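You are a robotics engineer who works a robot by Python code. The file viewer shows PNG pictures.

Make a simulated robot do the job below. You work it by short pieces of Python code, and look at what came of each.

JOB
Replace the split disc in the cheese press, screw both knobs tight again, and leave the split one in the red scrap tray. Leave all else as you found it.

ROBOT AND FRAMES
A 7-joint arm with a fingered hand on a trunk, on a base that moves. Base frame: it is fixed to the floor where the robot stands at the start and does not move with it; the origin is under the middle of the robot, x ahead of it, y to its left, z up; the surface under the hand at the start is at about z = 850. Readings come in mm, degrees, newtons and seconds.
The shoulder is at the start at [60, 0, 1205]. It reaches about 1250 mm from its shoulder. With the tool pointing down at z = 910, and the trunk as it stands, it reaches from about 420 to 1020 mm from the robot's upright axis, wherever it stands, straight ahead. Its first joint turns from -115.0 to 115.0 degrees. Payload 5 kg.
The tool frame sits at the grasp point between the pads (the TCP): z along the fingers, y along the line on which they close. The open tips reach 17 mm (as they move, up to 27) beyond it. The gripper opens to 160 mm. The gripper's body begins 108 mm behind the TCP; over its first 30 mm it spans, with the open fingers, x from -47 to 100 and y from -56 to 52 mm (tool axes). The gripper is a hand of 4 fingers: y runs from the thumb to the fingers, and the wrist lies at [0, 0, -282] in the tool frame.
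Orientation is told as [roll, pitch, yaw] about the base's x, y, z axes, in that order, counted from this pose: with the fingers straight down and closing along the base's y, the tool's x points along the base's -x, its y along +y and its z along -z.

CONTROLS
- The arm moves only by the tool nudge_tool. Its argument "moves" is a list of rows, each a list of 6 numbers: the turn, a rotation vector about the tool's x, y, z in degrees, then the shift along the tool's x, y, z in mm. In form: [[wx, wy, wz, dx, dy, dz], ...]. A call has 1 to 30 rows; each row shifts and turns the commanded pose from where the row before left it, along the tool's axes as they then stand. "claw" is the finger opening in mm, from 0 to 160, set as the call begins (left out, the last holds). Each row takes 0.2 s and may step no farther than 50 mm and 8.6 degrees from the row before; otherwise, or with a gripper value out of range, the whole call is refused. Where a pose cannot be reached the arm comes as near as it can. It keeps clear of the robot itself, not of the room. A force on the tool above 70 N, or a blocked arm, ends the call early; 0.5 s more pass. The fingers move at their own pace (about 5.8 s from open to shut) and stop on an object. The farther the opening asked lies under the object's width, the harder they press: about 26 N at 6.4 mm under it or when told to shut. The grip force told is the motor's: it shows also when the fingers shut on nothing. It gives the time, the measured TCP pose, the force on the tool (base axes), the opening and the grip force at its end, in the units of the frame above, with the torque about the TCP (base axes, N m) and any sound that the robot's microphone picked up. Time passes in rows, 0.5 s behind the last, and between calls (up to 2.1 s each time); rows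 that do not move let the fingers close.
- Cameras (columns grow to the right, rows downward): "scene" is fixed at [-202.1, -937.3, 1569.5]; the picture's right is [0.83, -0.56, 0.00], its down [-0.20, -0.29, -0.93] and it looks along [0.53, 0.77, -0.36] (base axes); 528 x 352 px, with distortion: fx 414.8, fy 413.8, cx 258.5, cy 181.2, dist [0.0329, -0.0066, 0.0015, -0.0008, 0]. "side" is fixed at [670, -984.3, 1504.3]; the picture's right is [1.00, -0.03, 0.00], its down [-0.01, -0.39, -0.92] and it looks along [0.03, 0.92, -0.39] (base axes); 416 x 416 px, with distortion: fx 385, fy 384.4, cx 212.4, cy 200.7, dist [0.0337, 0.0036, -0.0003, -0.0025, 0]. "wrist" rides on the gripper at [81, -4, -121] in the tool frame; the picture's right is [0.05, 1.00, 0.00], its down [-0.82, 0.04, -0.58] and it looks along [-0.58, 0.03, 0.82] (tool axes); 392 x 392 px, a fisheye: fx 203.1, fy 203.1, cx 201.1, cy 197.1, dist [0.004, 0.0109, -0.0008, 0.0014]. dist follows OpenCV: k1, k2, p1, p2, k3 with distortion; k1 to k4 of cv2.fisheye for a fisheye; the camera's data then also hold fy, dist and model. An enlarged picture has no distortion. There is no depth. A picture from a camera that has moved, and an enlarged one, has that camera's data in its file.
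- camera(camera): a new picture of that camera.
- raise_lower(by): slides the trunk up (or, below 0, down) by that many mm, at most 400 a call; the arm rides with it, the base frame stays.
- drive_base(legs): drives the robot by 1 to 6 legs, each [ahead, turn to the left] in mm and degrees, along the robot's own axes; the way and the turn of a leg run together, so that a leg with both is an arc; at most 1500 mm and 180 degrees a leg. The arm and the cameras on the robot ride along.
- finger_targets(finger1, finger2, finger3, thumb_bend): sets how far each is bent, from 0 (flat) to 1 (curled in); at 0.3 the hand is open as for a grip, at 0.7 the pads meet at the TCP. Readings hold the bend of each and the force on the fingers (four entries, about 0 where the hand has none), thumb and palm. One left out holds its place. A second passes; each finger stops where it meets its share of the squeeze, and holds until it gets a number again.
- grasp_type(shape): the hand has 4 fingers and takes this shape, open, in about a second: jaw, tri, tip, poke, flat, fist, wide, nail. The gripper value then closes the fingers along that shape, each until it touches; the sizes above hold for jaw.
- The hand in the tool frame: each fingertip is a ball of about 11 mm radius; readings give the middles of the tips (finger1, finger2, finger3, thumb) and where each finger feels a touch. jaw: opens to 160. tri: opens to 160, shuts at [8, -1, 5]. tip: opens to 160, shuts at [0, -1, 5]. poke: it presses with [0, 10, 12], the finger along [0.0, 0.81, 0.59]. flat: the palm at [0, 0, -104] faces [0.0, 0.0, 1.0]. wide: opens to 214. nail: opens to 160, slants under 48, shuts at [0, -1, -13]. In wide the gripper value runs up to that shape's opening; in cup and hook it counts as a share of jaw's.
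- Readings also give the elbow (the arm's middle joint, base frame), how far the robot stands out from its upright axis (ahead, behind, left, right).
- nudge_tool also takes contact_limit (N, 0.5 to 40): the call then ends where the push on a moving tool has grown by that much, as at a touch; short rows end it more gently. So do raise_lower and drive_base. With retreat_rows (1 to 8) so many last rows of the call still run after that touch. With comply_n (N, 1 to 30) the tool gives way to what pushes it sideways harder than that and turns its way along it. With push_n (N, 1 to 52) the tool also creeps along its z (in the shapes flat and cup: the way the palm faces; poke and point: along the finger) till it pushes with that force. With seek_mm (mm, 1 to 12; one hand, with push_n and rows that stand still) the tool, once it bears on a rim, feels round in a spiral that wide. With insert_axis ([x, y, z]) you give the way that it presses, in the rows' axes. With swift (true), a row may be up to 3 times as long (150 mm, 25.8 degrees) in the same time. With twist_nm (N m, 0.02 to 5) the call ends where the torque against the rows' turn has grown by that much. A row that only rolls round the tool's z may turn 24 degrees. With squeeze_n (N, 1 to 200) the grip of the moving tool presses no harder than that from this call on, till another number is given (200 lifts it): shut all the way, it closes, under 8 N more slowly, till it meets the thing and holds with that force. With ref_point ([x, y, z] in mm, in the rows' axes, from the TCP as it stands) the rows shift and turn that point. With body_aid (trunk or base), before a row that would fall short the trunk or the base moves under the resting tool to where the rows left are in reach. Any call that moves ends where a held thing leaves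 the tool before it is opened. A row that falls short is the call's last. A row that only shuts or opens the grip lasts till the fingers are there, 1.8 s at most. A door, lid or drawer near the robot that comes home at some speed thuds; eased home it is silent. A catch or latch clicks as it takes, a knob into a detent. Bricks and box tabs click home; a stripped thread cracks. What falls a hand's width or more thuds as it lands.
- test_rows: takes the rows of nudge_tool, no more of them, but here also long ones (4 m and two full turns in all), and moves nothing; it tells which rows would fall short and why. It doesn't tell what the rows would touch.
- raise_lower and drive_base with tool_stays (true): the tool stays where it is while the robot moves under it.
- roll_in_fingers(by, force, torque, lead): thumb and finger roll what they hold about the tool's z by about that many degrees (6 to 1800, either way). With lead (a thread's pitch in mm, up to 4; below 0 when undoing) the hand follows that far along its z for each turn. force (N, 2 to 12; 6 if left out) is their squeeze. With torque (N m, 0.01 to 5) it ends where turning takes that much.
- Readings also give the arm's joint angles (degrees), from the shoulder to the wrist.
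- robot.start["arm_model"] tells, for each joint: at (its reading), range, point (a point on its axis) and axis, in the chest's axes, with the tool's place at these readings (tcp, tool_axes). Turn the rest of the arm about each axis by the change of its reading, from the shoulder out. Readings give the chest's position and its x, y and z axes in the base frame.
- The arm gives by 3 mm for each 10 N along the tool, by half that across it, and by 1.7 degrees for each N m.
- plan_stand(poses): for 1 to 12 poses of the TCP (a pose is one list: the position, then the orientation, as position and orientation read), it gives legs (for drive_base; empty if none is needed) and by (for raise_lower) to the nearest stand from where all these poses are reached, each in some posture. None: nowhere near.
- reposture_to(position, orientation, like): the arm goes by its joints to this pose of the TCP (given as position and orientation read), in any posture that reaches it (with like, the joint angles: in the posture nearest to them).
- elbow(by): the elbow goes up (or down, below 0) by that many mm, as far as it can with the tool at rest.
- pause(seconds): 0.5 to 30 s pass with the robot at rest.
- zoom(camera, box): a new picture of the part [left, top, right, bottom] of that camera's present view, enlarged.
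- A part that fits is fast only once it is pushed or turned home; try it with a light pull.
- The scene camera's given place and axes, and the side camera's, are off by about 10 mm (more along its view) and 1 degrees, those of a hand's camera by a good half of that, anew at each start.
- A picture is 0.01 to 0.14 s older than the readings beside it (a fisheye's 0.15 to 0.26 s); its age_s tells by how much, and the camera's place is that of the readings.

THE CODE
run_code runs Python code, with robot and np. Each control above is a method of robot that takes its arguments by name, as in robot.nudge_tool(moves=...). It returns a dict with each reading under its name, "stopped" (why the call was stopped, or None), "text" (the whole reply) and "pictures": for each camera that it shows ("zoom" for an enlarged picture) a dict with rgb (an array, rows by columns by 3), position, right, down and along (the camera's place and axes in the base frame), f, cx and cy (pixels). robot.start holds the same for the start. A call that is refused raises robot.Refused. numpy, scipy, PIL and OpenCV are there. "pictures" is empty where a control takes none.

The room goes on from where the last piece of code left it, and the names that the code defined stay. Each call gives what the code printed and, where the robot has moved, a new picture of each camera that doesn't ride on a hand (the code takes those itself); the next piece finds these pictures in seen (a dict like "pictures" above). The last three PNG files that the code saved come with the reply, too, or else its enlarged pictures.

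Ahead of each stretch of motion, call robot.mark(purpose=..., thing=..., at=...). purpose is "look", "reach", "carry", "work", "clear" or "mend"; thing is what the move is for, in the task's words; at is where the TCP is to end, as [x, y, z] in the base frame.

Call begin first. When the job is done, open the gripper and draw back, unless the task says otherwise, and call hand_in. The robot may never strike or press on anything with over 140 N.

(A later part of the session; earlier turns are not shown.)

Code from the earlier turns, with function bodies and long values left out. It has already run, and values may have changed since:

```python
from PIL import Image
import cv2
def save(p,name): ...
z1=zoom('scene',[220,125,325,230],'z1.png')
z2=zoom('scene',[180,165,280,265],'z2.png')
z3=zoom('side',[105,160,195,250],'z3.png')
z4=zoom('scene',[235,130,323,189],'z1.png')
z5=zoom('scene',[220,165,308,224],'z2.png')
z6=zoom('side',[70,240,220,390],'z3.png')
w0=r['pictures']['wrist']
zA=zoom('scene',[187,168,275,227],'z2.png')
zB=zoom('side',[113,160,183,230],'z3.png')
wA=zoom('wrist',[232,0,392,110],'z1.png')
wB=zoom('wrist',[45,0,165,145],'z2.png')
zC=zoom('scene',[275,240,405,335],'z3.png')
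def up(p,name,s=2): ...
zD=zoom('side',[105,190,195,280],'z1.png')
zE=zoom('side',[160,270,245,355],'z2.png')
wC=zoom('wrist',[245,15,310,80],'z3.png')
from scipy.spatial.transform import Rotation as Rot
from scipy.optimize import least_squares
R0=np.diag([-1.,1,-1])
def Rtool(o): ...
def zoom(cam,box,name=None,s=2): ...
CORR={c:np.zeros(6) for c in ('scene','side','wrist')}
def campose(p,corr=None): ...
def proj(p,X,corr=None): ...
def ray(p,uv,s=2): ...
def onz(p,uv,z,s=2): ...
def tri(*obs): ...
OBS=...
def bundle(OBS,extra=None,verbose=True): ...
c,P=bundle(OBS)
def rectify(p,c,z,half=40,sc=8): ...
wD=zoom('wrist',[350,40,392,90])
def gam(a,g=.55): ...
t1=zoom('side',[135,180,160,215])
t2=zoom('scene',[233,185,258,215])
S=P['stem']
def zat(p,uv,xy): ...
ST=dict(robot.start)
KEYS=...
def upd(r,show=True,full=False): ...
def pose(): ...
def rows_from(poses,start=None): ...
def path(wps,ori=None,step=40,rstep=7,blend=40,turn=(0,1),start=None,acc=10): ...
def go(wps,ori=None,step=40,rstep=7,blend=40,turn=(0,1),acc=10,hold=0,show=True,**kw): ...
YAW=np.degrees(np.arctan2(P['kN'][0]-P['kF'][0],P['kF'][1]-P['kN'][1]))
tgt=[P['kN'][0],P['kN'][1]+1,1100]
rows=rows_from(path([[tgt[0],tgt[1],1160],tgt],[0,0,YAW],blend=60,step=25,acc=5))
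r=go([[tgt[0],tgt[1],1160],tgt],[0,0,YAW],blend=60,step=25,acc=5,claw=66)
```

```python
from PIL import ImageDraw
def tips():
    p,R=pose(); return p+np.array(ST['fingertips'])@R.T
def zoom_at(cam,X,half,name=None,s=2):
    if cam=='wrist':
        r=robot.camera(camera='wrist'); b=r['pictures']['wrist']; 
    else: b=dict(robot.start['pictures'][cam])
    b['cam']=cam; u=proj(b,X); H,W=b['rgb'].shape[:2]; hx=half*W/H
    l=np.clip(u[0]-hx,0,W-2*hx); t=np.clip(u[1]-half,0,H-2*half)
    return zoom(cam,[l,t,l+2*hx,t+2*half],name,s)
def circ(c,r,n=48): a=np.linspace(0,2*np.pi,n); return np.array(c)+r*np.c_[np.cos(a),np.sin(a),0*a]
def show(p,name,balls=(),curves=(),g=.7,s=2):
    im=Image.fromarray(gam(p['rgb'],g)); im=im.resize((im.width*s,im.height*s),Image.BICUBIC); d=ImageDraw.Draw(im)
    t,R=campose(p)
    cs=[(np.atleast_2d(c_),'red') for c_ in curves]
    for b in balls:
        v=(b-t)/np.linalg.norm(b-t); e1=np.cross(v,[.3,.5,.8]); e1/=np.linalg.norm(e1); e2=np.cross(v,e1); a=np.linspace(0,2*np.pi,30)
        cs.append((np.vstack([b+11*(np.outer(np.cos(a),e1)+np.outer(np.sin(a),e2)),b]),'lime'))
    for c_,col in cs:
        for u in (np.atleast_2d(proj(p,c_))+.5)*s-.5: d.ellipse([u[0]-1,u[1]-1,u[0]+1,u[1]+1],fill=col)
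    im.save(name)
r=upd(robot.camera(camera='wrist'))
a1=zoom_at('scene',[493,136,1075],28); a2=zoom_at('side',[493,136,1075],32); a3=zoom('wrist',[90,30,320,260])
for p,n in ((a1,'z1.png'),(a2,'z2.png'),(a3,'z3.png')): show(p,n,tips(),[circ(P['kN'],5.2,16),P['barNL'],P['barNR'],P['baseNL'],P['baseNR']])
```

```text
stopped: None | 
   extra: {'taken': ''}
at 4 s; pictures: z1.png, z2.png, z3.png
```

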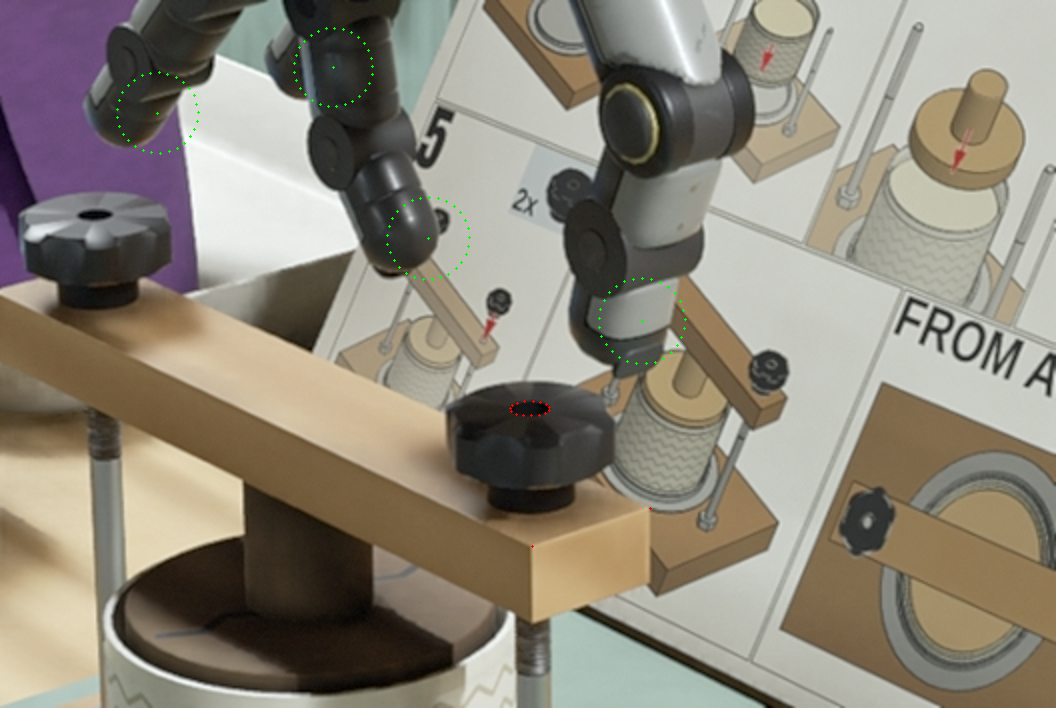

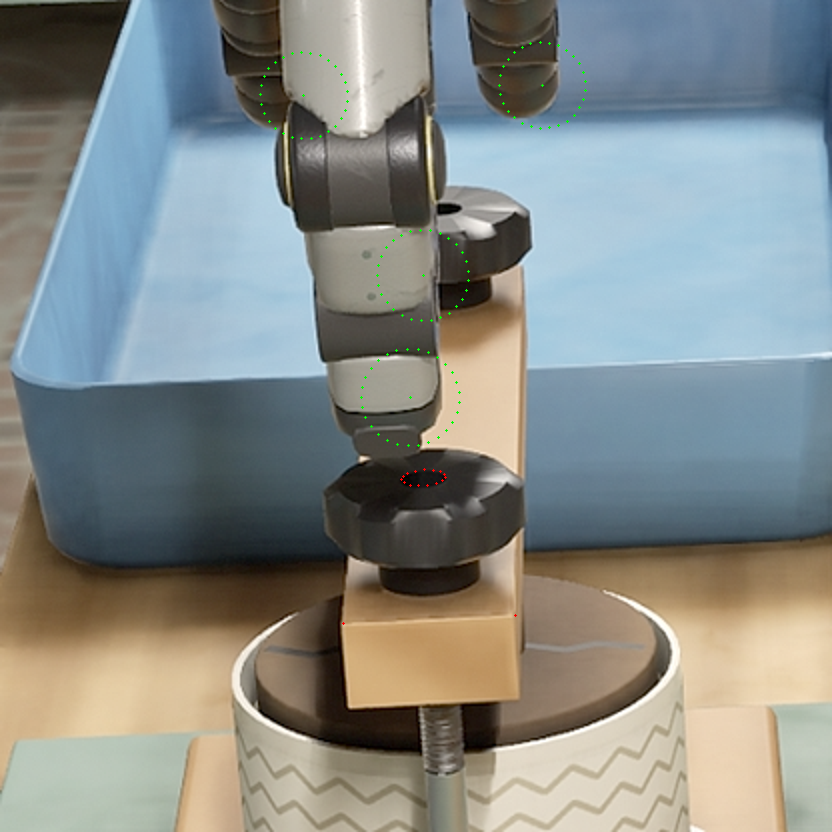

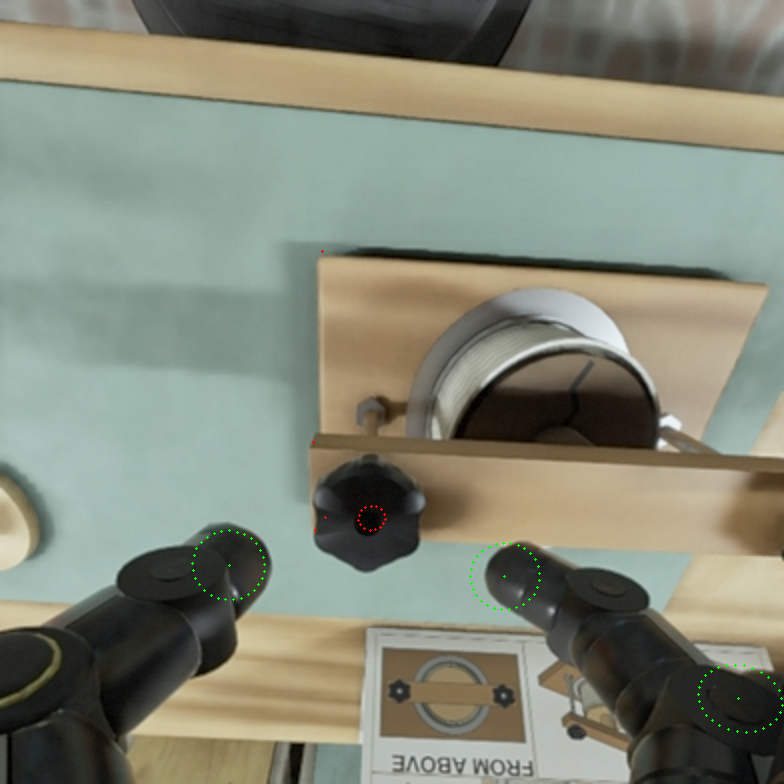

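```python
T1=tips()
CTRL=[(a1,(122,108),T1[0],1.5),(a1,(398,233),T1[1],1.5),(a1,(303,62),T1[2],2),(a1,(615,320),T1[3],3),
      (a2,(277,86),T1[0],1.5),(a2,(517,77),T1[2],1.5),(a2,(386,392),T1[3],2.5),(a3,(233,562),T1[3],1.5),(a3,(517,573),T1[1],1.5)]
OBS['kN'].append((a3,(370,521))); OBS['barNL'].append((a3,(311,446))); OBS['baseNL'].append((a3,(319,259))); OBS['baseFL'].append((a3,(768,286)))
def extra(c,P):
    r=[]
    for p,uv,X,s in CTRL: r+=list((proj(p,X,c)-((np.array(uv)+.5)/2-.5))/s)
    return r
c,P=bundle(OBS,extra); CORR.update(c); print(np.round(extra(c,P),1))
a4=zoom('wrist',[130,125,290,235])
for p,n in ((a1,'z1.png'),(a2,'z2.png'),(a4,'z3.png')): show(p,n,tips(),[circ(P['kN'],5.2,16),P['barNL'],P['barNR'],P['baseNL'],P['baseNR']])
```

```text
cost 32.316863216971406 130
scene [1.78 2.88 9.53 0.44 0.83 0.33]
side [-5.72  1.81 11.5  -0.47  0.21 -0.1 ]
wrist [-2.02  2.89  5.23 -0.47 -0.12 -0.  ]
kN [ 499.52  133.15 1058.51] [[-0.6, 0.3], [-0.1, -0.1], [-0.1, -0.0], [-0.4, 1.0]]
kF [ 480.13  332.33 1058.72] [[-0.4, 0.3], [-0.2, -0.5], [-0.5, 0.4]]
barNL [ 482.42  106.43 1032.89] [[-0.2, -0.2], [0.2, 0.5], [0.0, -0.2], [-0.1, 0.6]]
barNR [ 522.12  110.4  1032.75] [[0.3, -0.1], [-0.4, 0.2], [0.2, 0.1]]
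barNLb [ 482.01  106.21 1011.21] [[-0.2, 0.2], [0.4, -0.2], [-0.2, -0.2]]
barNRb [ 521.8   110.43 1010.99] [[-0.0, 0.2], [0.5, -0.2], [-0.1, -0.3]]
baseNL [420.03  91.04 889.78] [[0.3, -0.3], [0.6, 0.6], [0.1, 0.2], [0.4, -1.7]]
baseNR [586.64 108.21 889.59] [[-0.2, -0.5], [-0.6, 0.1], [-0.5, 1.5]]
baseFL [394.05 356.08 889.75] [[0.4, -0.6], [0.1, 0.9], [0.1, -0.7], [0.4, 0.3]]
baseFR [560.2  374.47 889.64] [[-0.4, -0.4], [-0.3, 0.6]]
stem [ 631.78 -185.2   918.96] [[0.3, 0.0], [-0.3, -0.0], [0.4, 0.5]]
matNL [ 391.05 -341.27  862.64] [[0.1, -0.1], [-0.2, -0.2], [-0.2, 0.2]]
matNR [ 737.57 -311.91  862.86] [[0.1, 0.2], [0.0, 0.0], [0.8, -0.4]]
matFL [329.07 415.16 862.58] [[0.0, -0.2], [-0.1, -0.1]]
[ 1.4  0.   0.6  0.6  0.3  0.1  0.1 -0.3  0.1 -0.3  0.2 -0.7 -0.2 -0.8  0.5 -1.2  0.5 -1.3]
at 4 s; pictures: z1.png, z2.png, z3.png
```

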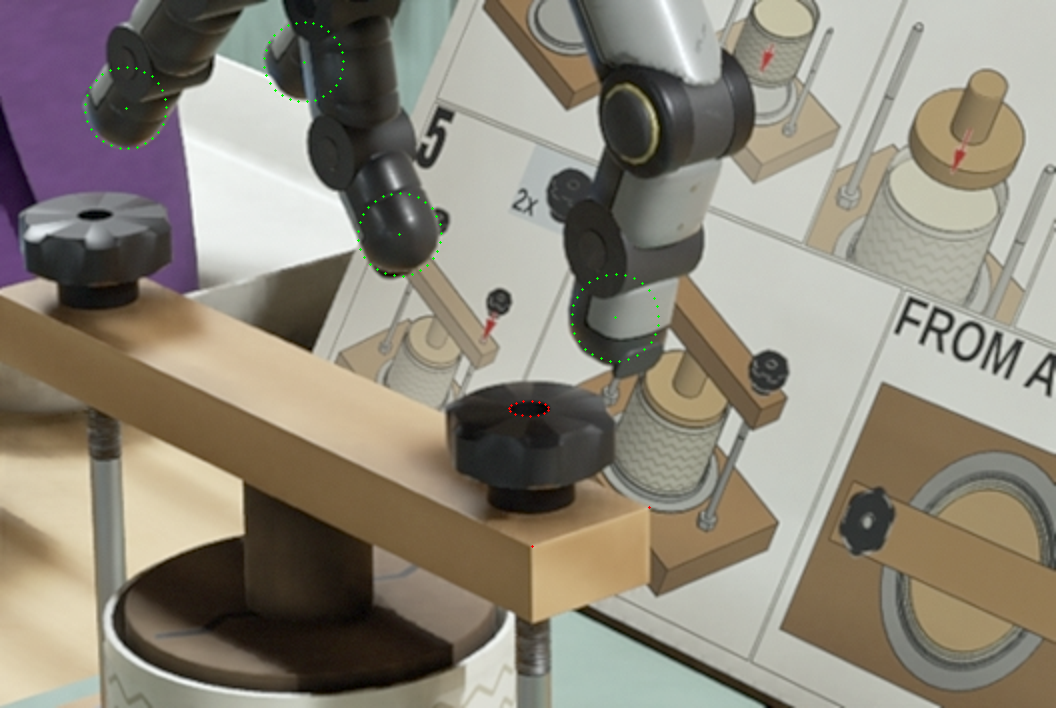

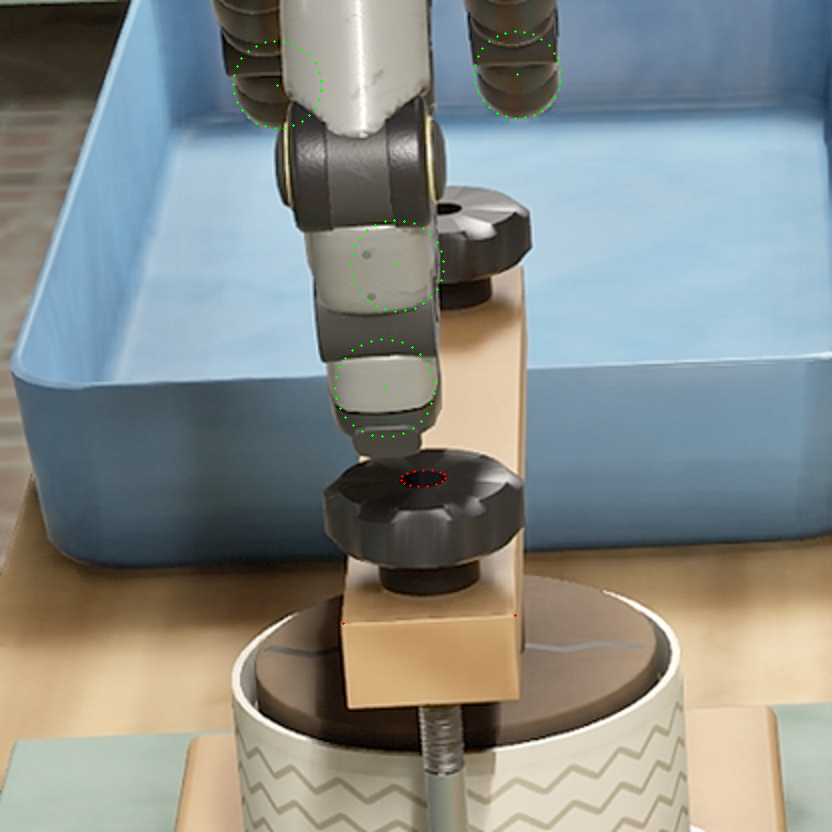

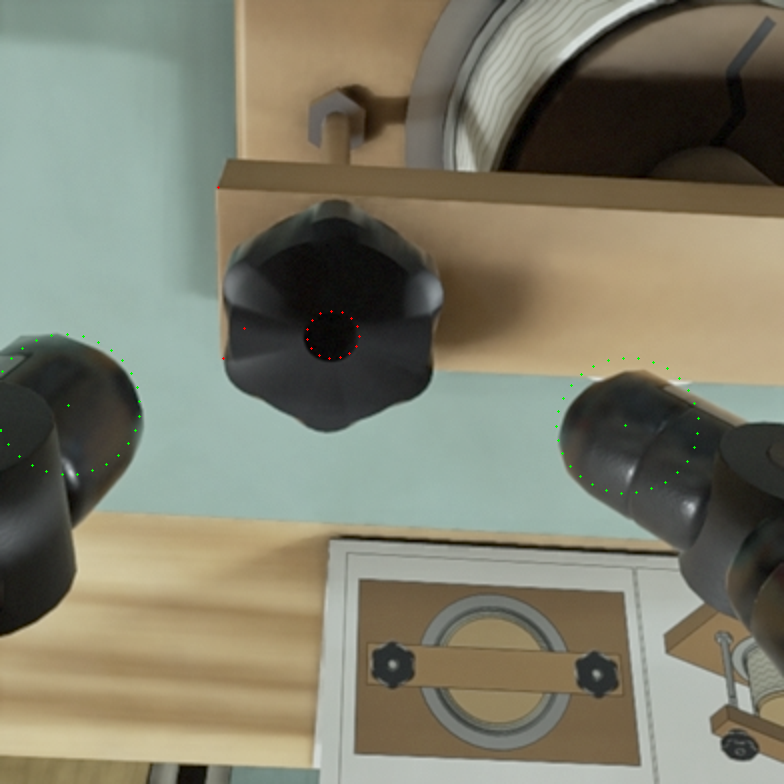

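```python
YAW=float(np.degrees(np.arctan2(P['kN'][0]-P['kF'][0],P['kF'][1]-P['kN'][1]))); print(YAW)
def tcp_for(X,yaw,off=(0,-1,5.5)): return np.array(X,float)-Rtool([0,0,yaw])@np.array(off,float)
def mark(purpose,thing,at): robot.mark(purpose=purpose,thing=thing,at=[round(float(v),1) for v in at])
gN=tcp_for([*P['kN'][:2],1050.5],YAW); print(gN)
mark('reach','near knob',gN)
go([gN+[0,0,22],gN],[0,0,YAW],step=12,acc=4,blend=15,hold=1)
a1=zoom_at('scene',[499,133,1055],20); a2=zoom_at('side',[499,133,1055],24); a4=zoom('wrist',[120,135,290,255])
for p,n in ((a1,'z1.png'),(a2,'z2.png'),(a4,'z3.png')): show(p,n,tips(),[circ(P['kN'],5.2,16),P['barNL'],P['barNR']])
```

```text
5.56113453952479
[ 499.42  134.15 1056.  ]
stopped: None | time=5.7 position=[499.5, 132.9, 1053.6] orientation=[-0.3, 0.3, 5.4] contact_force=[0.2, -0.4, 0.3] wrist_torque=[0.02, 0.02, 0.02] finger_gap=66.4 grip_force=0.0 finger forces=[0.0, 0.1, 0.0, 0.0, 0.0, 0.0] fingertips=[[30.0, 124.7, -14.3], [-0.3, 43.2, 6.6], [-30.0, 125.1, -14.7], [0.3, -46.3, 4.3]] joint angles=[-0.3, 13.5, 18.4, 131.0, -7.3, 36.8, -71.2]
   extra: {"joints allow a turn about the tool's z of": [310.0, -160.0]}
at 6 s; pictures: scene, side, z1.png, z2.png, z3.png
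```

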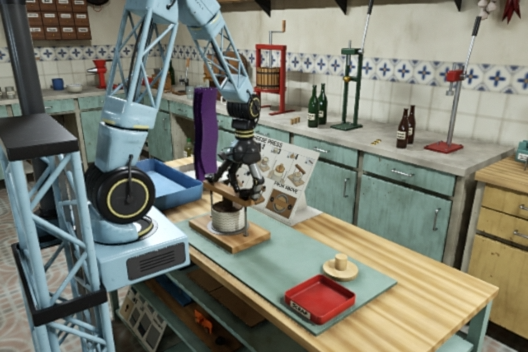

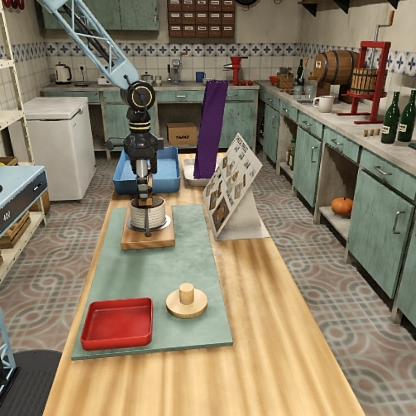

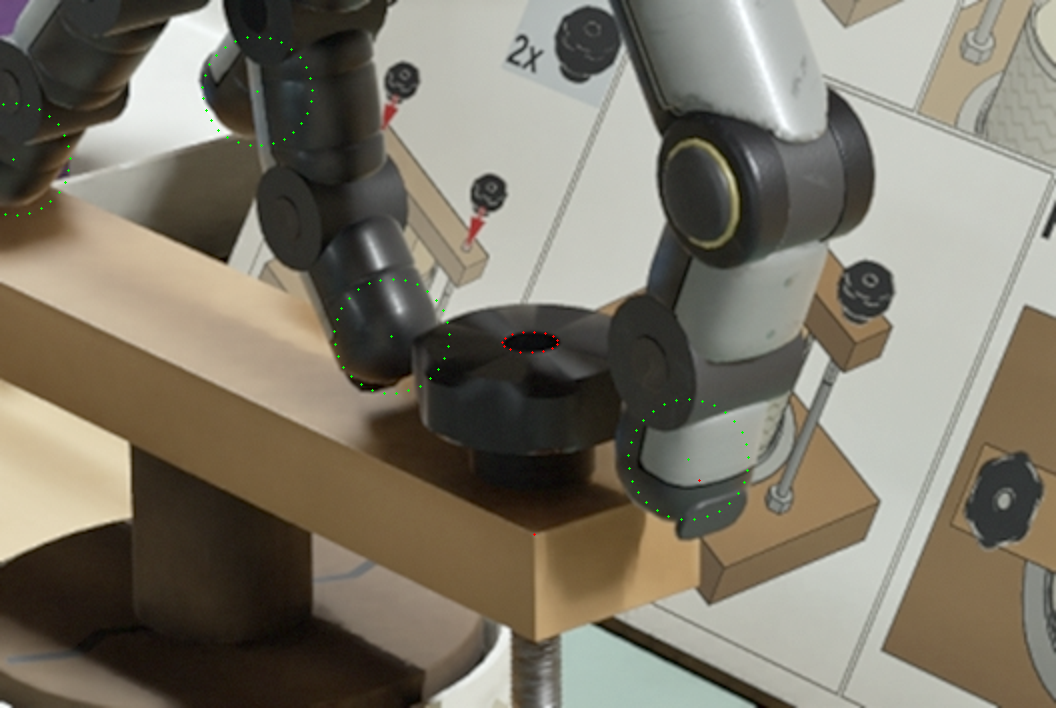

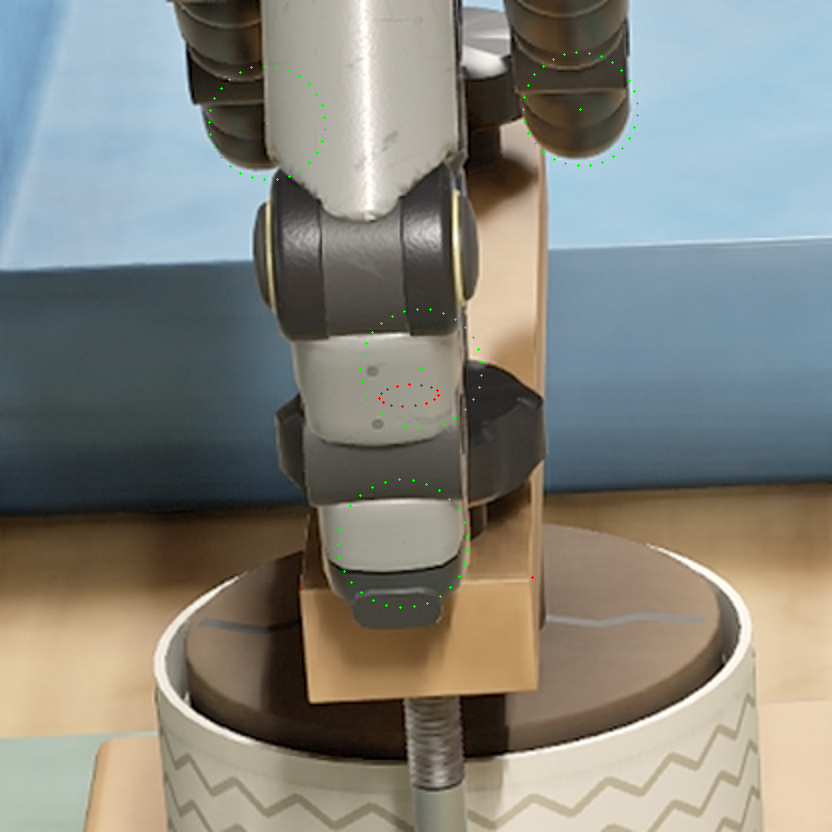

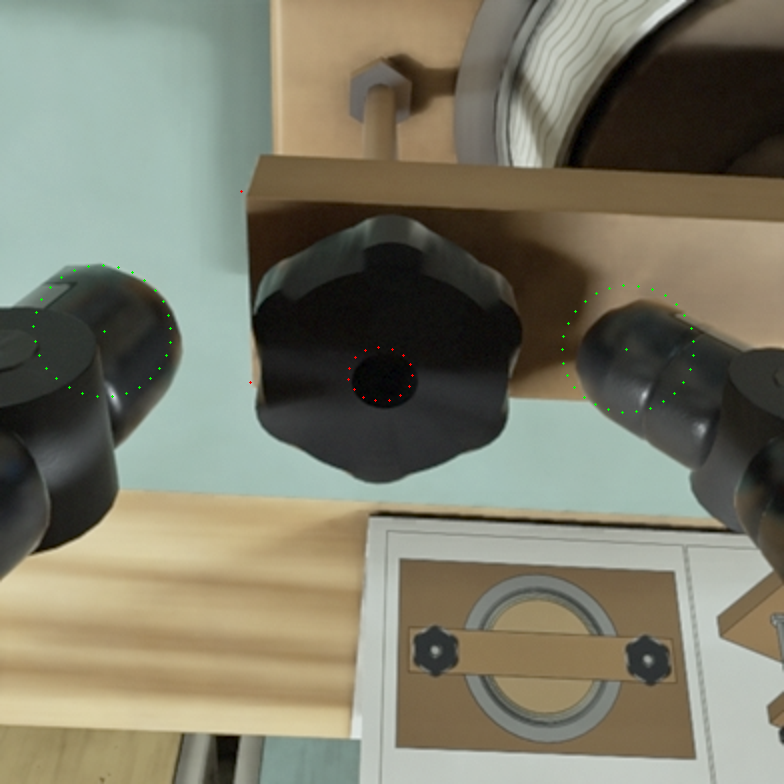

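```python
EST=[np.array([499.2,133.7,1054.7]),Rtool([-.2,.2,5.5])]
def meas(): return np.array(ST['position'],float),Rtool(ST['orientation'])
def pose(): return EST[0].copy(),EST[1].copy()
def fuse(w=.3):
    p,R=meas(); EST[0]=EST[0]+np.array(w)*(p-EST[0]); EST[1]=EST[1]@Rot.from_rotvec(np.min(w)*Rot.from_matrix(EST[1].T@R).as_rotvec()).as_matrix()
def ori_of(R): return Rot.from_matrix(R@R0.T).as_euler('xyz',degrees=True)
def run(rows,w=.3,show=True,**kw):
    r=upd(robot.nudge_tool(moves=rows,**kw),show)
    for row in rows:
        EST[0]=EST[0]+EST[1]@np.array(row[3:]); EST[1]=EST[1]@Rot.from_rotvec(np.radians(row[:3])).as_matrix()
    if r['stopped'] or 'push_n' in kw: fuse(1.)
    else: fuse(w)
    if show: print('   est',EST[0],ori_of(EST[1]))
    return r
def go(wps,ori=None,step=40,rstep=7,blend=40,turn=(0,1),acc=10,hold=0,**kw):
    rows=rows_from(path(wps,ori,step,rstep,blend,turn,acc=acc))+[[0]*6]*hold
    assert len(rows)<=30,len(rows)
    return run(rows,**kw)
mark('work','near knob',gN)
r=upd(robot.roll_in_fingers(by=-360,lead=-2,force=8),full=True); fuse([.3,.3,1])
def look(X,curves=(),wbox=[120,135,290,255],h=20):
    global a1,a2,a4
    a1=zoom_at('scene',X,h); a2=zoom_at('side',X,h*1.2); a4=zoom('wrist',wbox)
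    for p,n in ((a1,'z1.png'),(a2,'z2.png'),(a4,'z3.png')): show(p,n,(),curves)
look([499,133,1055],[circ(P['kN'],5.2,16),P['barNL'],P['barNR']])
```

```text
time: 67.2
position: [519.9, 118.1, 1054.9]
orientation: [0.6, 1.3, 142.1]
contact_force: [-0.3, -0.5, 0.1]
mean force: [-0.07, -0.16, 0.19]
wrist_torque: [-0.01, -0.01, -0.02]
finger_gap: 123.6
grip_force: 0.0
shape: tip
bend: [0.06, 0.39, 0.02, 0.39]
finger forces: [0.1, 0.1, 0.0, 0.1, 0.1, 0.1]
fingertips: [[30.6, 117.5, -8.6], [-0.3, 72.2, 7.9], [-29.7, 124.4, -14.4], [-0.4, -74.2, 4.9]]
joint angles: [44.7, 34.1, 73.5, 129.1, -46.3, 50.5, -172.8]
elbow: [295.4, -174.5, 1610.5]
trunk travel left (down, up): [-560.0, 430.0]
robot x, y, heading: [0.7, 0.8, 0.1]
stands out: [612.0, 310.0, 350.0, 350.0]
chest position: [0.8, -0.3, 1204.0]
chest axes: [[1.0, 0.0, -0.0001], [0.0, 1.0, 0.0], [0.0001, 0.0, 1.0]]
fingers rolled: -360.0
strokes: 7
at 67 s; pictures: scene, side, z1.png, z2.png, z3.png
```

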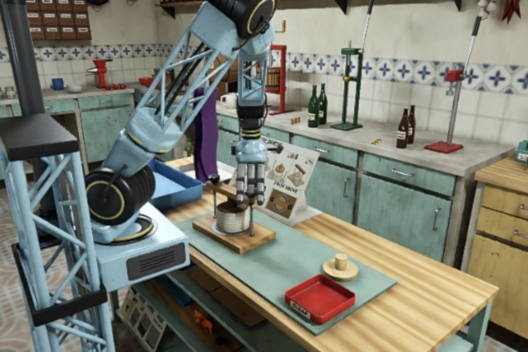

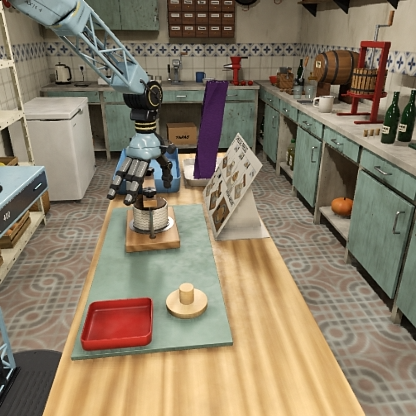

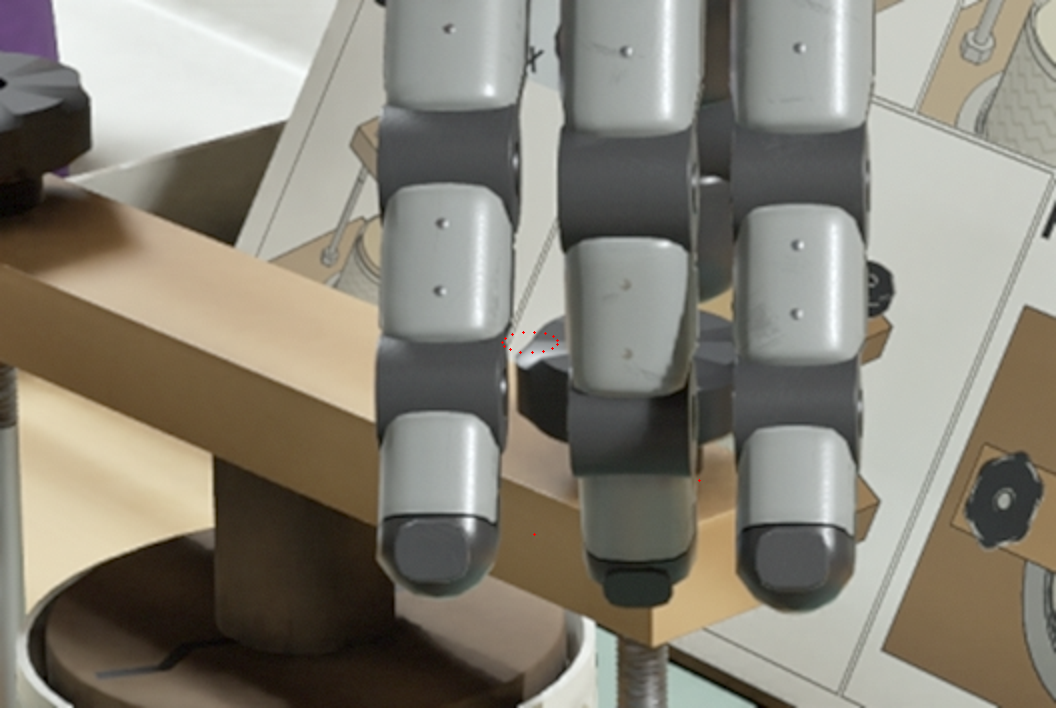

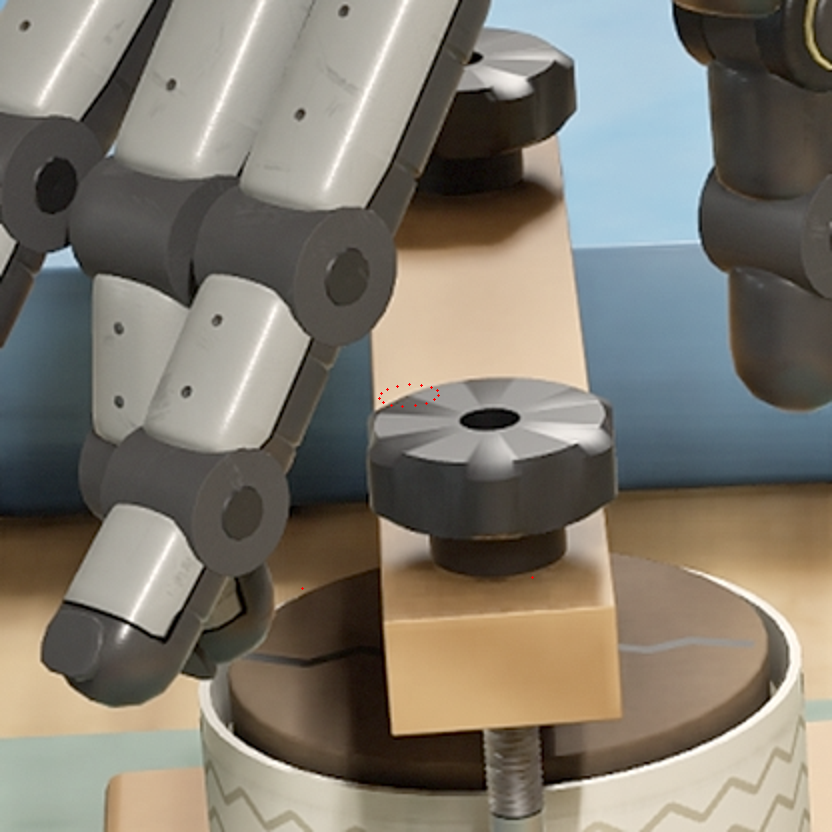

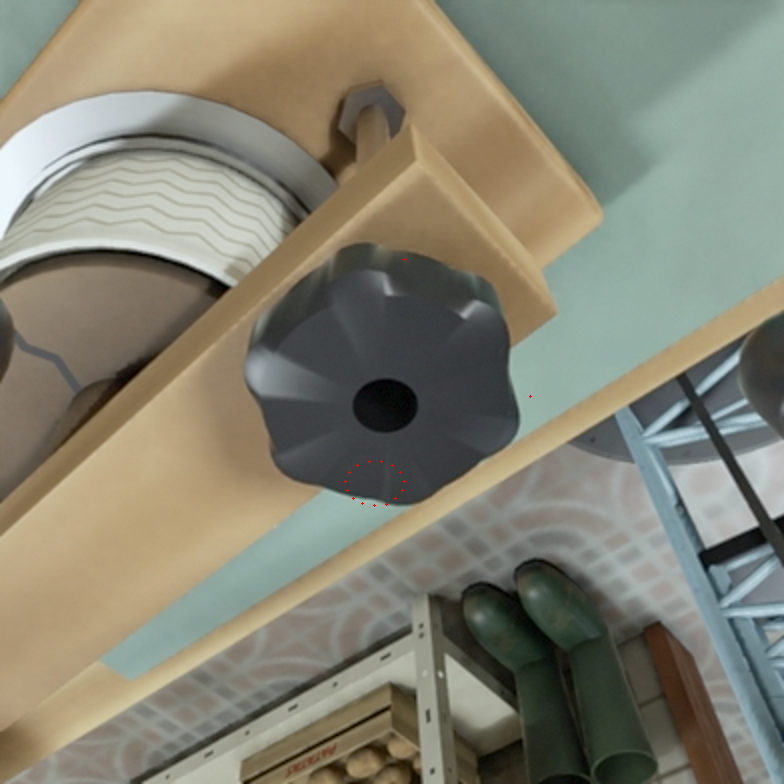

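```python
EST[0],EST[1]=meas()
P0={k:v.copy() for k,v in P.items()}
b1,b2,b4=a1,a2,a4
c1=zoom('scene',[185,170,285,260],'z1.png'); c2=zoom('side',[110,170,195,255],'z2.png'); c3=zoom('wrist',[40,30,330,300],'z3.png')
print(tri((b2,(490,418)),(b4,(385,405))))
print(tri((b2,(384,622)),(b4,(556,312))),tri((b2,(613,604)),(b4,(418,156))))
```

```text
(array([ 514.21,  121.39, 1059.33]), [1.04, 1.04])
(array([ 497.52,   92.88, 1032.76]), [0.92, 0.92]) (array([ 537.1 ,   97.9 , 1033.07]), [0.37, 0.37])
at 67 s; pictures: z1.png, z2.png, z3.png
```

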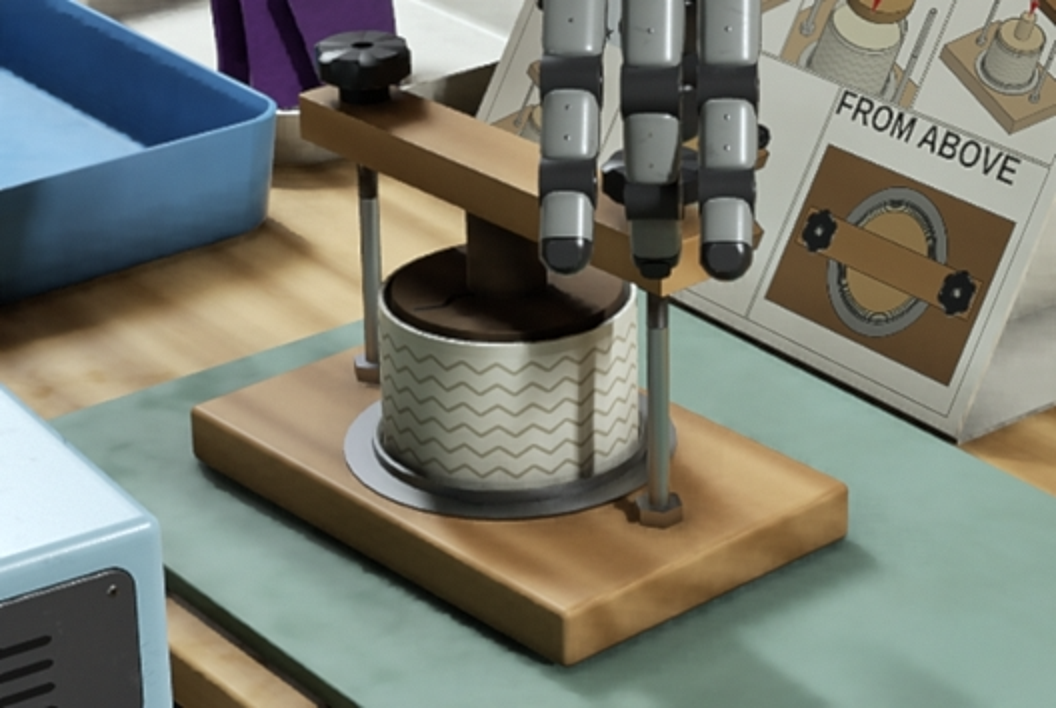

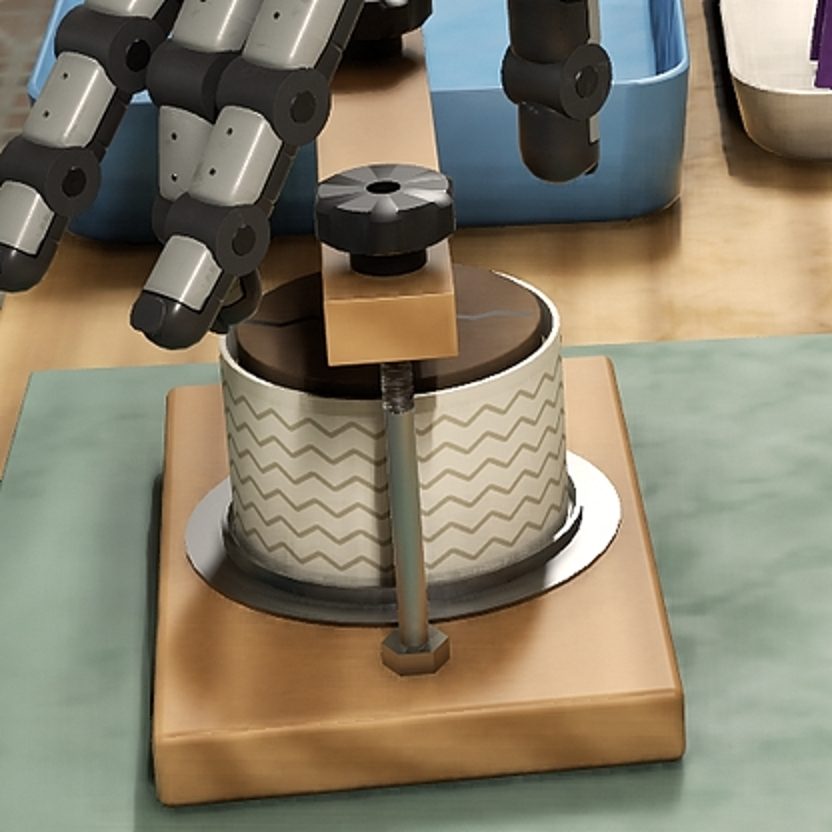

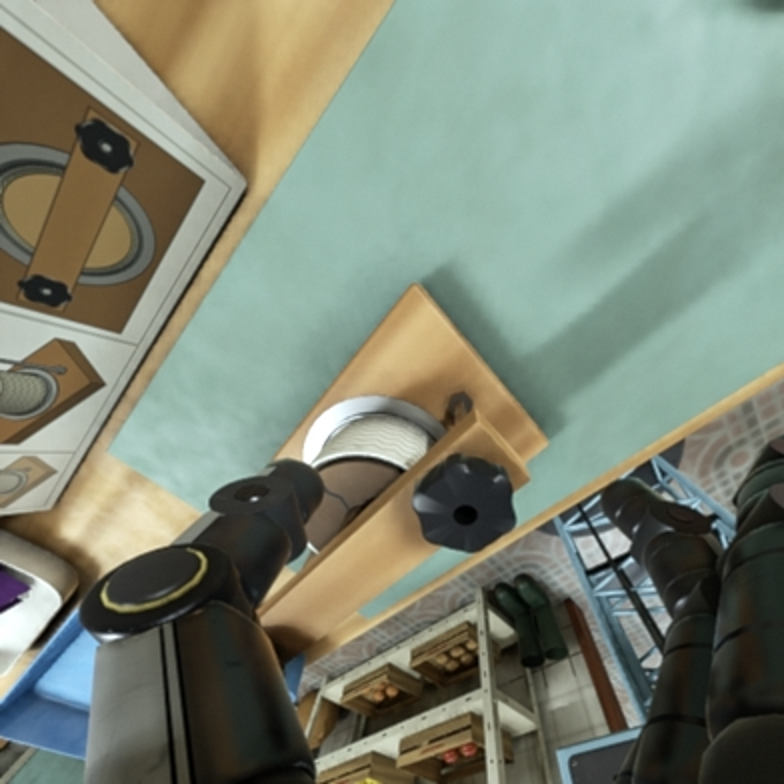

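```python
OBS.update({
'kN2':[(b2,(490,418)),(b4,(385,405)),(c2,(383,187))],
'barNL2':[(b2,(384,622)),(b4,(556,312)),(c2,(327,301))],
'barNR2':[(b2,(613,604)),(b4,(418,156)),(c2,(453,291)),(c1,(764,229))],
'barNLb2':[(b2,(391,736)),(b1,(654,647))],
'barNRb2':[(b2,(621,718)),(b4,(413,125))],
'baseNL2':[(c1,(567,620)),(c2,(155,739)),(b4,(604,213))],
'baseNR2':[(c1,(848,488)),(c2,(682,693)),(c3,(417,284))],
'baseFL2':[(c1,(192,411)),(c2,(168,390))],
})
c,P=bundle(OBS,extra); CORR.update(c)
print('kF2',onz(c1,(363,46),P['kF'][2]))
# rise: knob top against bar end corners in the side view
for p,k,l,rr in ((zB,(376,330.5),(302,462),(461,455)),(b2,(490,418),(384,622),(613,604)),(c2,(383,187),(327,301),(453,291))):
    L,R_=onz(p,l,1033),onz(p,rr,1033); yy=np.radians(5.6 if p is zB else 9.6); m=(L+R_)/2+25*np.array([-np.sin(yy),np.cos(yy),0]); print(m,zat(p,k,m[:2]))
d=P['baseNR2']-P['baseNL2']; print('yaw',np.degrees(np.arctan2(d[1],d[0])))
Image.fromarray(gam(rectify(b4,P['kN2'],1058,32))).save('z1.png')
```

```text
cost 287.5730584379939 174
scene [-7.67  4.7  14.9   0.54  1.09  0.16]
side [-8.77 -2.13 16.28 -0.62  0.27 -0.06]
wrist [ 1.69  0.46  3.65 -0.68 -0.29  0.03]
kN [ 497.86  136.19 1058.15] [[-0.6, 0.6], [-0.7, 0.1], [-0.0, 0.1], [-0.3, 2.0]]
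kF [ 479.05  334.76 1058.23] [[-0.4, 0.4], [-0.3, -0.8], [-0.7, 0.5]]
barNL [ 480.79  109.41 1032.69] [[-0.1, 0.0], [-0.4, 0.6], [0.0, -0.4], [0.1, 1.9]]
barNR [ 520.55  113.37 1032.66] [[0.6, 0.1], [-0.7, 0.1], [0.4, 0.3]]
barNLb [ 480.54  109.18 1011.15] [[-0.0, 0.3], [0.2, -0.3], [-0.1, -0.1]]
barNRb [ 520.28  113.33 1010.97] [[0.2, 0.4], [0.3, -0.3], [0.0, -0.2]]
baseNL [418.88  93.81 889.84] [[0.2, -0.0], [0.9, 0.8], [0.1, -0.3], [0.4, -0.5]]
baseNR [585.21 110.75 889.8 ] [[-0.3, 0.1], [-0.4, -0.1], [-0.5, 1.4]]
baseFL [393.29 358.01 889.71] [[-0.1, -0.5], [0.2, 0.5], [0.3, -1.3], [-0.4, 1.1]]
baseFR [559.14 375.72 889.63] [[-0.3, -0.6], [-0.6, 0.3]]
stem [ 629.7  -181.89  919.75] [[0.6, 0.4], [-0.4, -0.3], [0.7, 0.4]]
matNL [ 388.97 -337.09  863.44] [[0.3, -0.1], [-0.2, -0.3], [0.1, -0.2]]
matNR [ 735.23 -308.48  863.87] [[0.3, 1.1], [0.1, -0.3], [1.3, -0.5]]
matFL [329.29 415.36 863.23] [[0.6, -0.5], [-0.5, -0.8]]
kN2 [ 514.55  116.76 1061.67] [[-0.6, -0.2], [-0.2, -0.4], [0.2, -0.1]]
barNL2 [ 498.15   88.75 1035.44] [[0.4, -0.4], [-0.2, -0.4], [-1.2, 0.4]]
barNR2 [ 537.67   92.63 1036.22] [[2.1, 0.5], [2.1, -1.3], [1.4, 0.8], [-9.3, -3.6]]
barNLb2 [ 496.94   94.1  1011.49] [[0.1, -0.7], [0.1, 0.7]]
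barNRb2 [ 536.69   94.12 1014.14] [[-0.8, -0.2], [-0.5, -0.7]]
baseNL2 [436.64  72.99 891.03] [[2.3, -1.5], [-0.4, 1.9], [-0.6, 2.2]]
baseNR2 [601.22  98.17 891.28] [[1.8, -0.2], [-1.1, 0.3], [-1.8, 1.0]]
baseFL2 [397.87 338.49 889.78] [[-0.0, -0.2], [-0.0, 0.2]]
kF2 [ 485.05  319.87 1058.23]
[ 498.57  135.96 1033.  ] [ 498.27  135.91 1058.28]
[ 512.46  121.86 1033.  ] [ 514.02  122.07 1059.45]
[ 512.72  122.72 1033.  ] [ 513.6   122.84 1059.13]
yaw 8.69901925385569
at 67 s; pictures: z1.png
```

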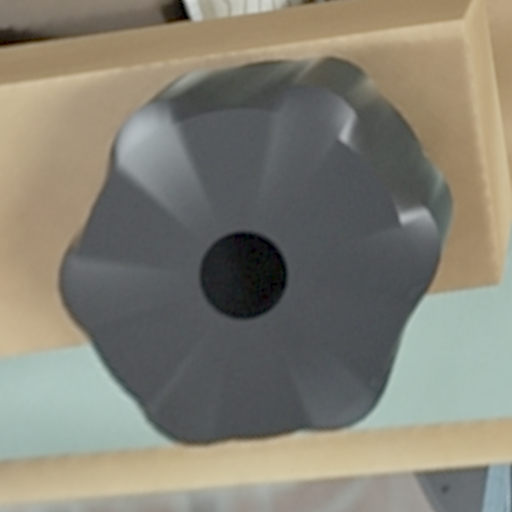

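```python
OBS['barNR2']=OBS['barNR2'][:3]
OBS['kF2']=[(c1,(363,46))]
def gkey(p): return tuple(np.round(p['position'],1))
GRP={}
_campose=campose
def campose(p,corr=None):
    corr=corr or CORR; t,R=_campose(p,corr)
    if p['cam']=='wrist':
        g=corr.get(gkey(p))
        if g is not None:
            Q=Rot.from_rotvec(np.radians(g[3:])).as_matrix(); o=t+R[:,2]*146
            t=o+Q@(t-o)+g[:3]; R=Q@R
    return t,R
def bundle2(OBS,CTRL,cons,Pinit):
    names=list(OBS); cams=['scene','side','wrist']+sorted({gkey(p) for n in names for p,_ in OBS[n] if p['cam']=='wrist'})
    nc=6*len(cams)
    x0=np.concatenate([CORR.get(c,np.zeros(6)) for c in cams]+[Pinit[n] if n in Pinit else tri(*OBS[n])[0] for n in names])
    def unpack(x): return {c:x[6*i:6*i+6] for i,c in enumerate(cams)},{n:x[nc+3*i:nc+3+3*i] for i,n in enumerate(names)}
    def res(x):
        c,P=unpack(x); r=[]
        for n in names:
            for p,uv in OBS[n]: r+=list((proj(p,P[n],c)-((np.array(uv)+.5)/2-.5))/(1.2 if n.startswith('base') else .6))
        for k in cams:
            s=[6,6,12,.6,.6,.6] if k in('scene','side') else [3.5,3.5,6,.35,.35,.35] if k=='wrist' else [.8,.8,.8,.25,.25,.25]
            r+=list(c[k]/s)
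        g=c[gkey(a3)]
        for p,uv,X,s in CTRL: r+=list((proj(p,X+g[:3]+np.cross(np.radians(g[3:]),X-[494,137,1101]),c)-((np.array(uv)+.5)/2-.5))/s)
        return np.array(r+cons(P))
    s=least_squares(res,x0,loss='soft_l1',f_scale=1.5,max_nfev=25); c,P=unpack(s.x)
    print('cost',s.cost,len(s.fun))
    for k in c: print(k,c[k])
    for n in names: print(n,P[n],[np.round(proj(p,P[n],c)-((np.array(uv)+.5)/2-.5),1).tolist() for p,uv in OBS[n]])
    return c,P
def cons(P):
    r=[(P['kN'][2]-P['kF'][2])/.5]
    for a,b in (('baseNL','baseNR'),('baseNL','baseFL'),('baseNL','baseFR'),('matNL','matNR'),('matNL','matFL')): r.append((P[a][2]-P[b][2])/.4)
    for a in ('barNL','barNR','barNLb','barNRb','baseNL','baseNR','baseFL','kF'): r.append((P[a][2]-P[a+'2'][2])/.4)
    D=lambda a,b:np.linalg.norm((P[a]-P[b])[:2])
    for a,b in (('kN','kF'),('baseNL','baseFL'),('baseNL','baseNR'),('kN','baseNL'),('kN','baseNR'),('kF','baseFL')): r.append((D(a,b)-D(a+'2',b+'2'))/.5)
    return r
P['kF2']=np.array([485,320,1058.5])
c,P=bundle2(OBS,CTRL,cons,P); CORR.update(c)
for p,k,l,rr in ((zB,(376,330.5),(302,462),(461,455)),(b2,(490,418),(384,622),(613,604)),(c2,(383,187),(327,301),(453,291))):
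    L,R_=onz(p,l,1033),onz(p,rr,1033); yy=np.radians(5.6 if p is zB else 8.5); m=(L+R_)/2+25*np.array([-np.sin(yy),np.cos(yy),0]); print(m,zat(p,k,m[:2]))
Image.fromarray(gam(rectify(b4,P['kN2'],P['kN2'][2],32))).save('z1.png')
```

```text
cost 32.6468731835642 206
scene [0.64 0.22 6.4  0.34 0.86 0.4 ]
side [-4.35  0.56  9.25 -0.52  0.13  0.02]
wrist [-2.06  3.06  5.51 -0.28 -0.07  0.05]
(np.float64(413.4), np.float64(124.0), np.float64(1221.7)) [-0.27  0.04  0.59 -0.    0.01  0.16]
(np.float64(555.4), np.float64(21.1), np.float64(1363.5)) [-0.07  0.27  0.06 -0.1  -0.02  0.05]
(np.float64(583.8), np.float64(73.5), np.float64(1178.4)) [ 0.39 -0.36 -0.62 -0.01  0.12 -0.  ]
kN [ 498.81  133.22 1058.98] [[-0.5, 0.2], [-0.1, 0.0], [0.2, 0.0], [-0.4, 0.9]]
kF [ 479.33  332.2  1059.17] [[-0.1, 0.4], [-0.2, -0.2], [-0.3, 0.4]]
barNL [ 481.63  106.51 1033.29] [[-0.2, -0.2], [0.2, 0.7], [0.1, -0.2], [-0.2, 0.4]]
barNR [ 521.32  110.34 1033.3 ] [[0.4, -0.4], [-0.6, 0.1], [0.2, 0.1]]
barNLb [ 481.15  106.19 1011.73] [[-0.1, -0.0], [0.4, -0.2], [-0.2, -0.2]]
barNRb [ 520.95  110.41 1011.43] [[-0.1, -0.0], [0.3, -0.2], [-0.1, -0.2]]
baseNL [418.7   91.14 889.64] [[0.1, 0.0], [0.7, 1.1], [0.2, 0.5], [0.6, -2.0]]
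baseNR [585.55 107.74 889.58] [[-0.1, -0.3], [-0.8, 0.4], [-0.8, 1.7]]
baseFL [392.43 356.47 889.69] [[0.0, -0.3], [-0.0, 1.2], [0.2, -0.7], [0.3, 0.5]]
baseFR [559.03 374.55 889.61] [[-0.5, -0.4], [-0.3, 0.9]]
stem [ 631.13 -185.47  918.87] [[0.1, -0.0], [-0.2, 0.0], [0.2, 0.7]]
matNL [ 389.72 -341.71  862.71] [[-0.1, 0.0], [0.0, -0.1], [-0.2, 0.1]]
matNR [ 737.03 -312.72  862.75] [[0.1, 0.0], [-0.0, 0.0], [0.4, -0.1]]
matFL [327.38 415.5  862.72] [[0.0, 0.0], [0.0, -0.0]]
kN2 [ 514.38  120.62 1059.65] [[-0.4, -0.2], [-0.0, -0.4], [0.3, -0.1]]
barNL2 [ 497.75   92.28 1033.18] [[0.3, -0.4], [-0.0, -0.2], [-1.3, 0.4]]
barNR2 [ 537.09   97.29 1033.57] [[0.7, 0.2], [0.4, 1.4], [0.7, 0.6]]
barNLb2 [ 497.56   90.96 1011.93] [[0.1, -0.3], [-0.0, 0.6]]
barNRb2 [ 536.65   97.64 1011.58] [[-0.9, -0.0], [-0.5, -0.6]]
baseNL2 [436.66  74.06 889.51] [[-0.3, -2.0], [0.7, 1.0], [1.2, 1.7]]
baseNR2 [602.27  98.69 889.49] [[0.0, -0.9], [-0.3, 0.1], [-0.8, -0.4]]
baseFL2 [397.35 337.75 889.7 ] [[-0.1, -0.4], [0.3, 0.4]]
kF2 [ 485.54  318.34 1059.04] [[-0.2, -0.3]]
[ 498.96  134.48 1033.  ] [ 498.68  134.44 1058.5 ]
[ 513.45  120.28 1033.  ] [ 514.56  120.43 1059.66]
[ 513.71  121.15 1033.  ] [ 514.13  121.2  1059.34]
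at 67 s; pictures: z1.png
```

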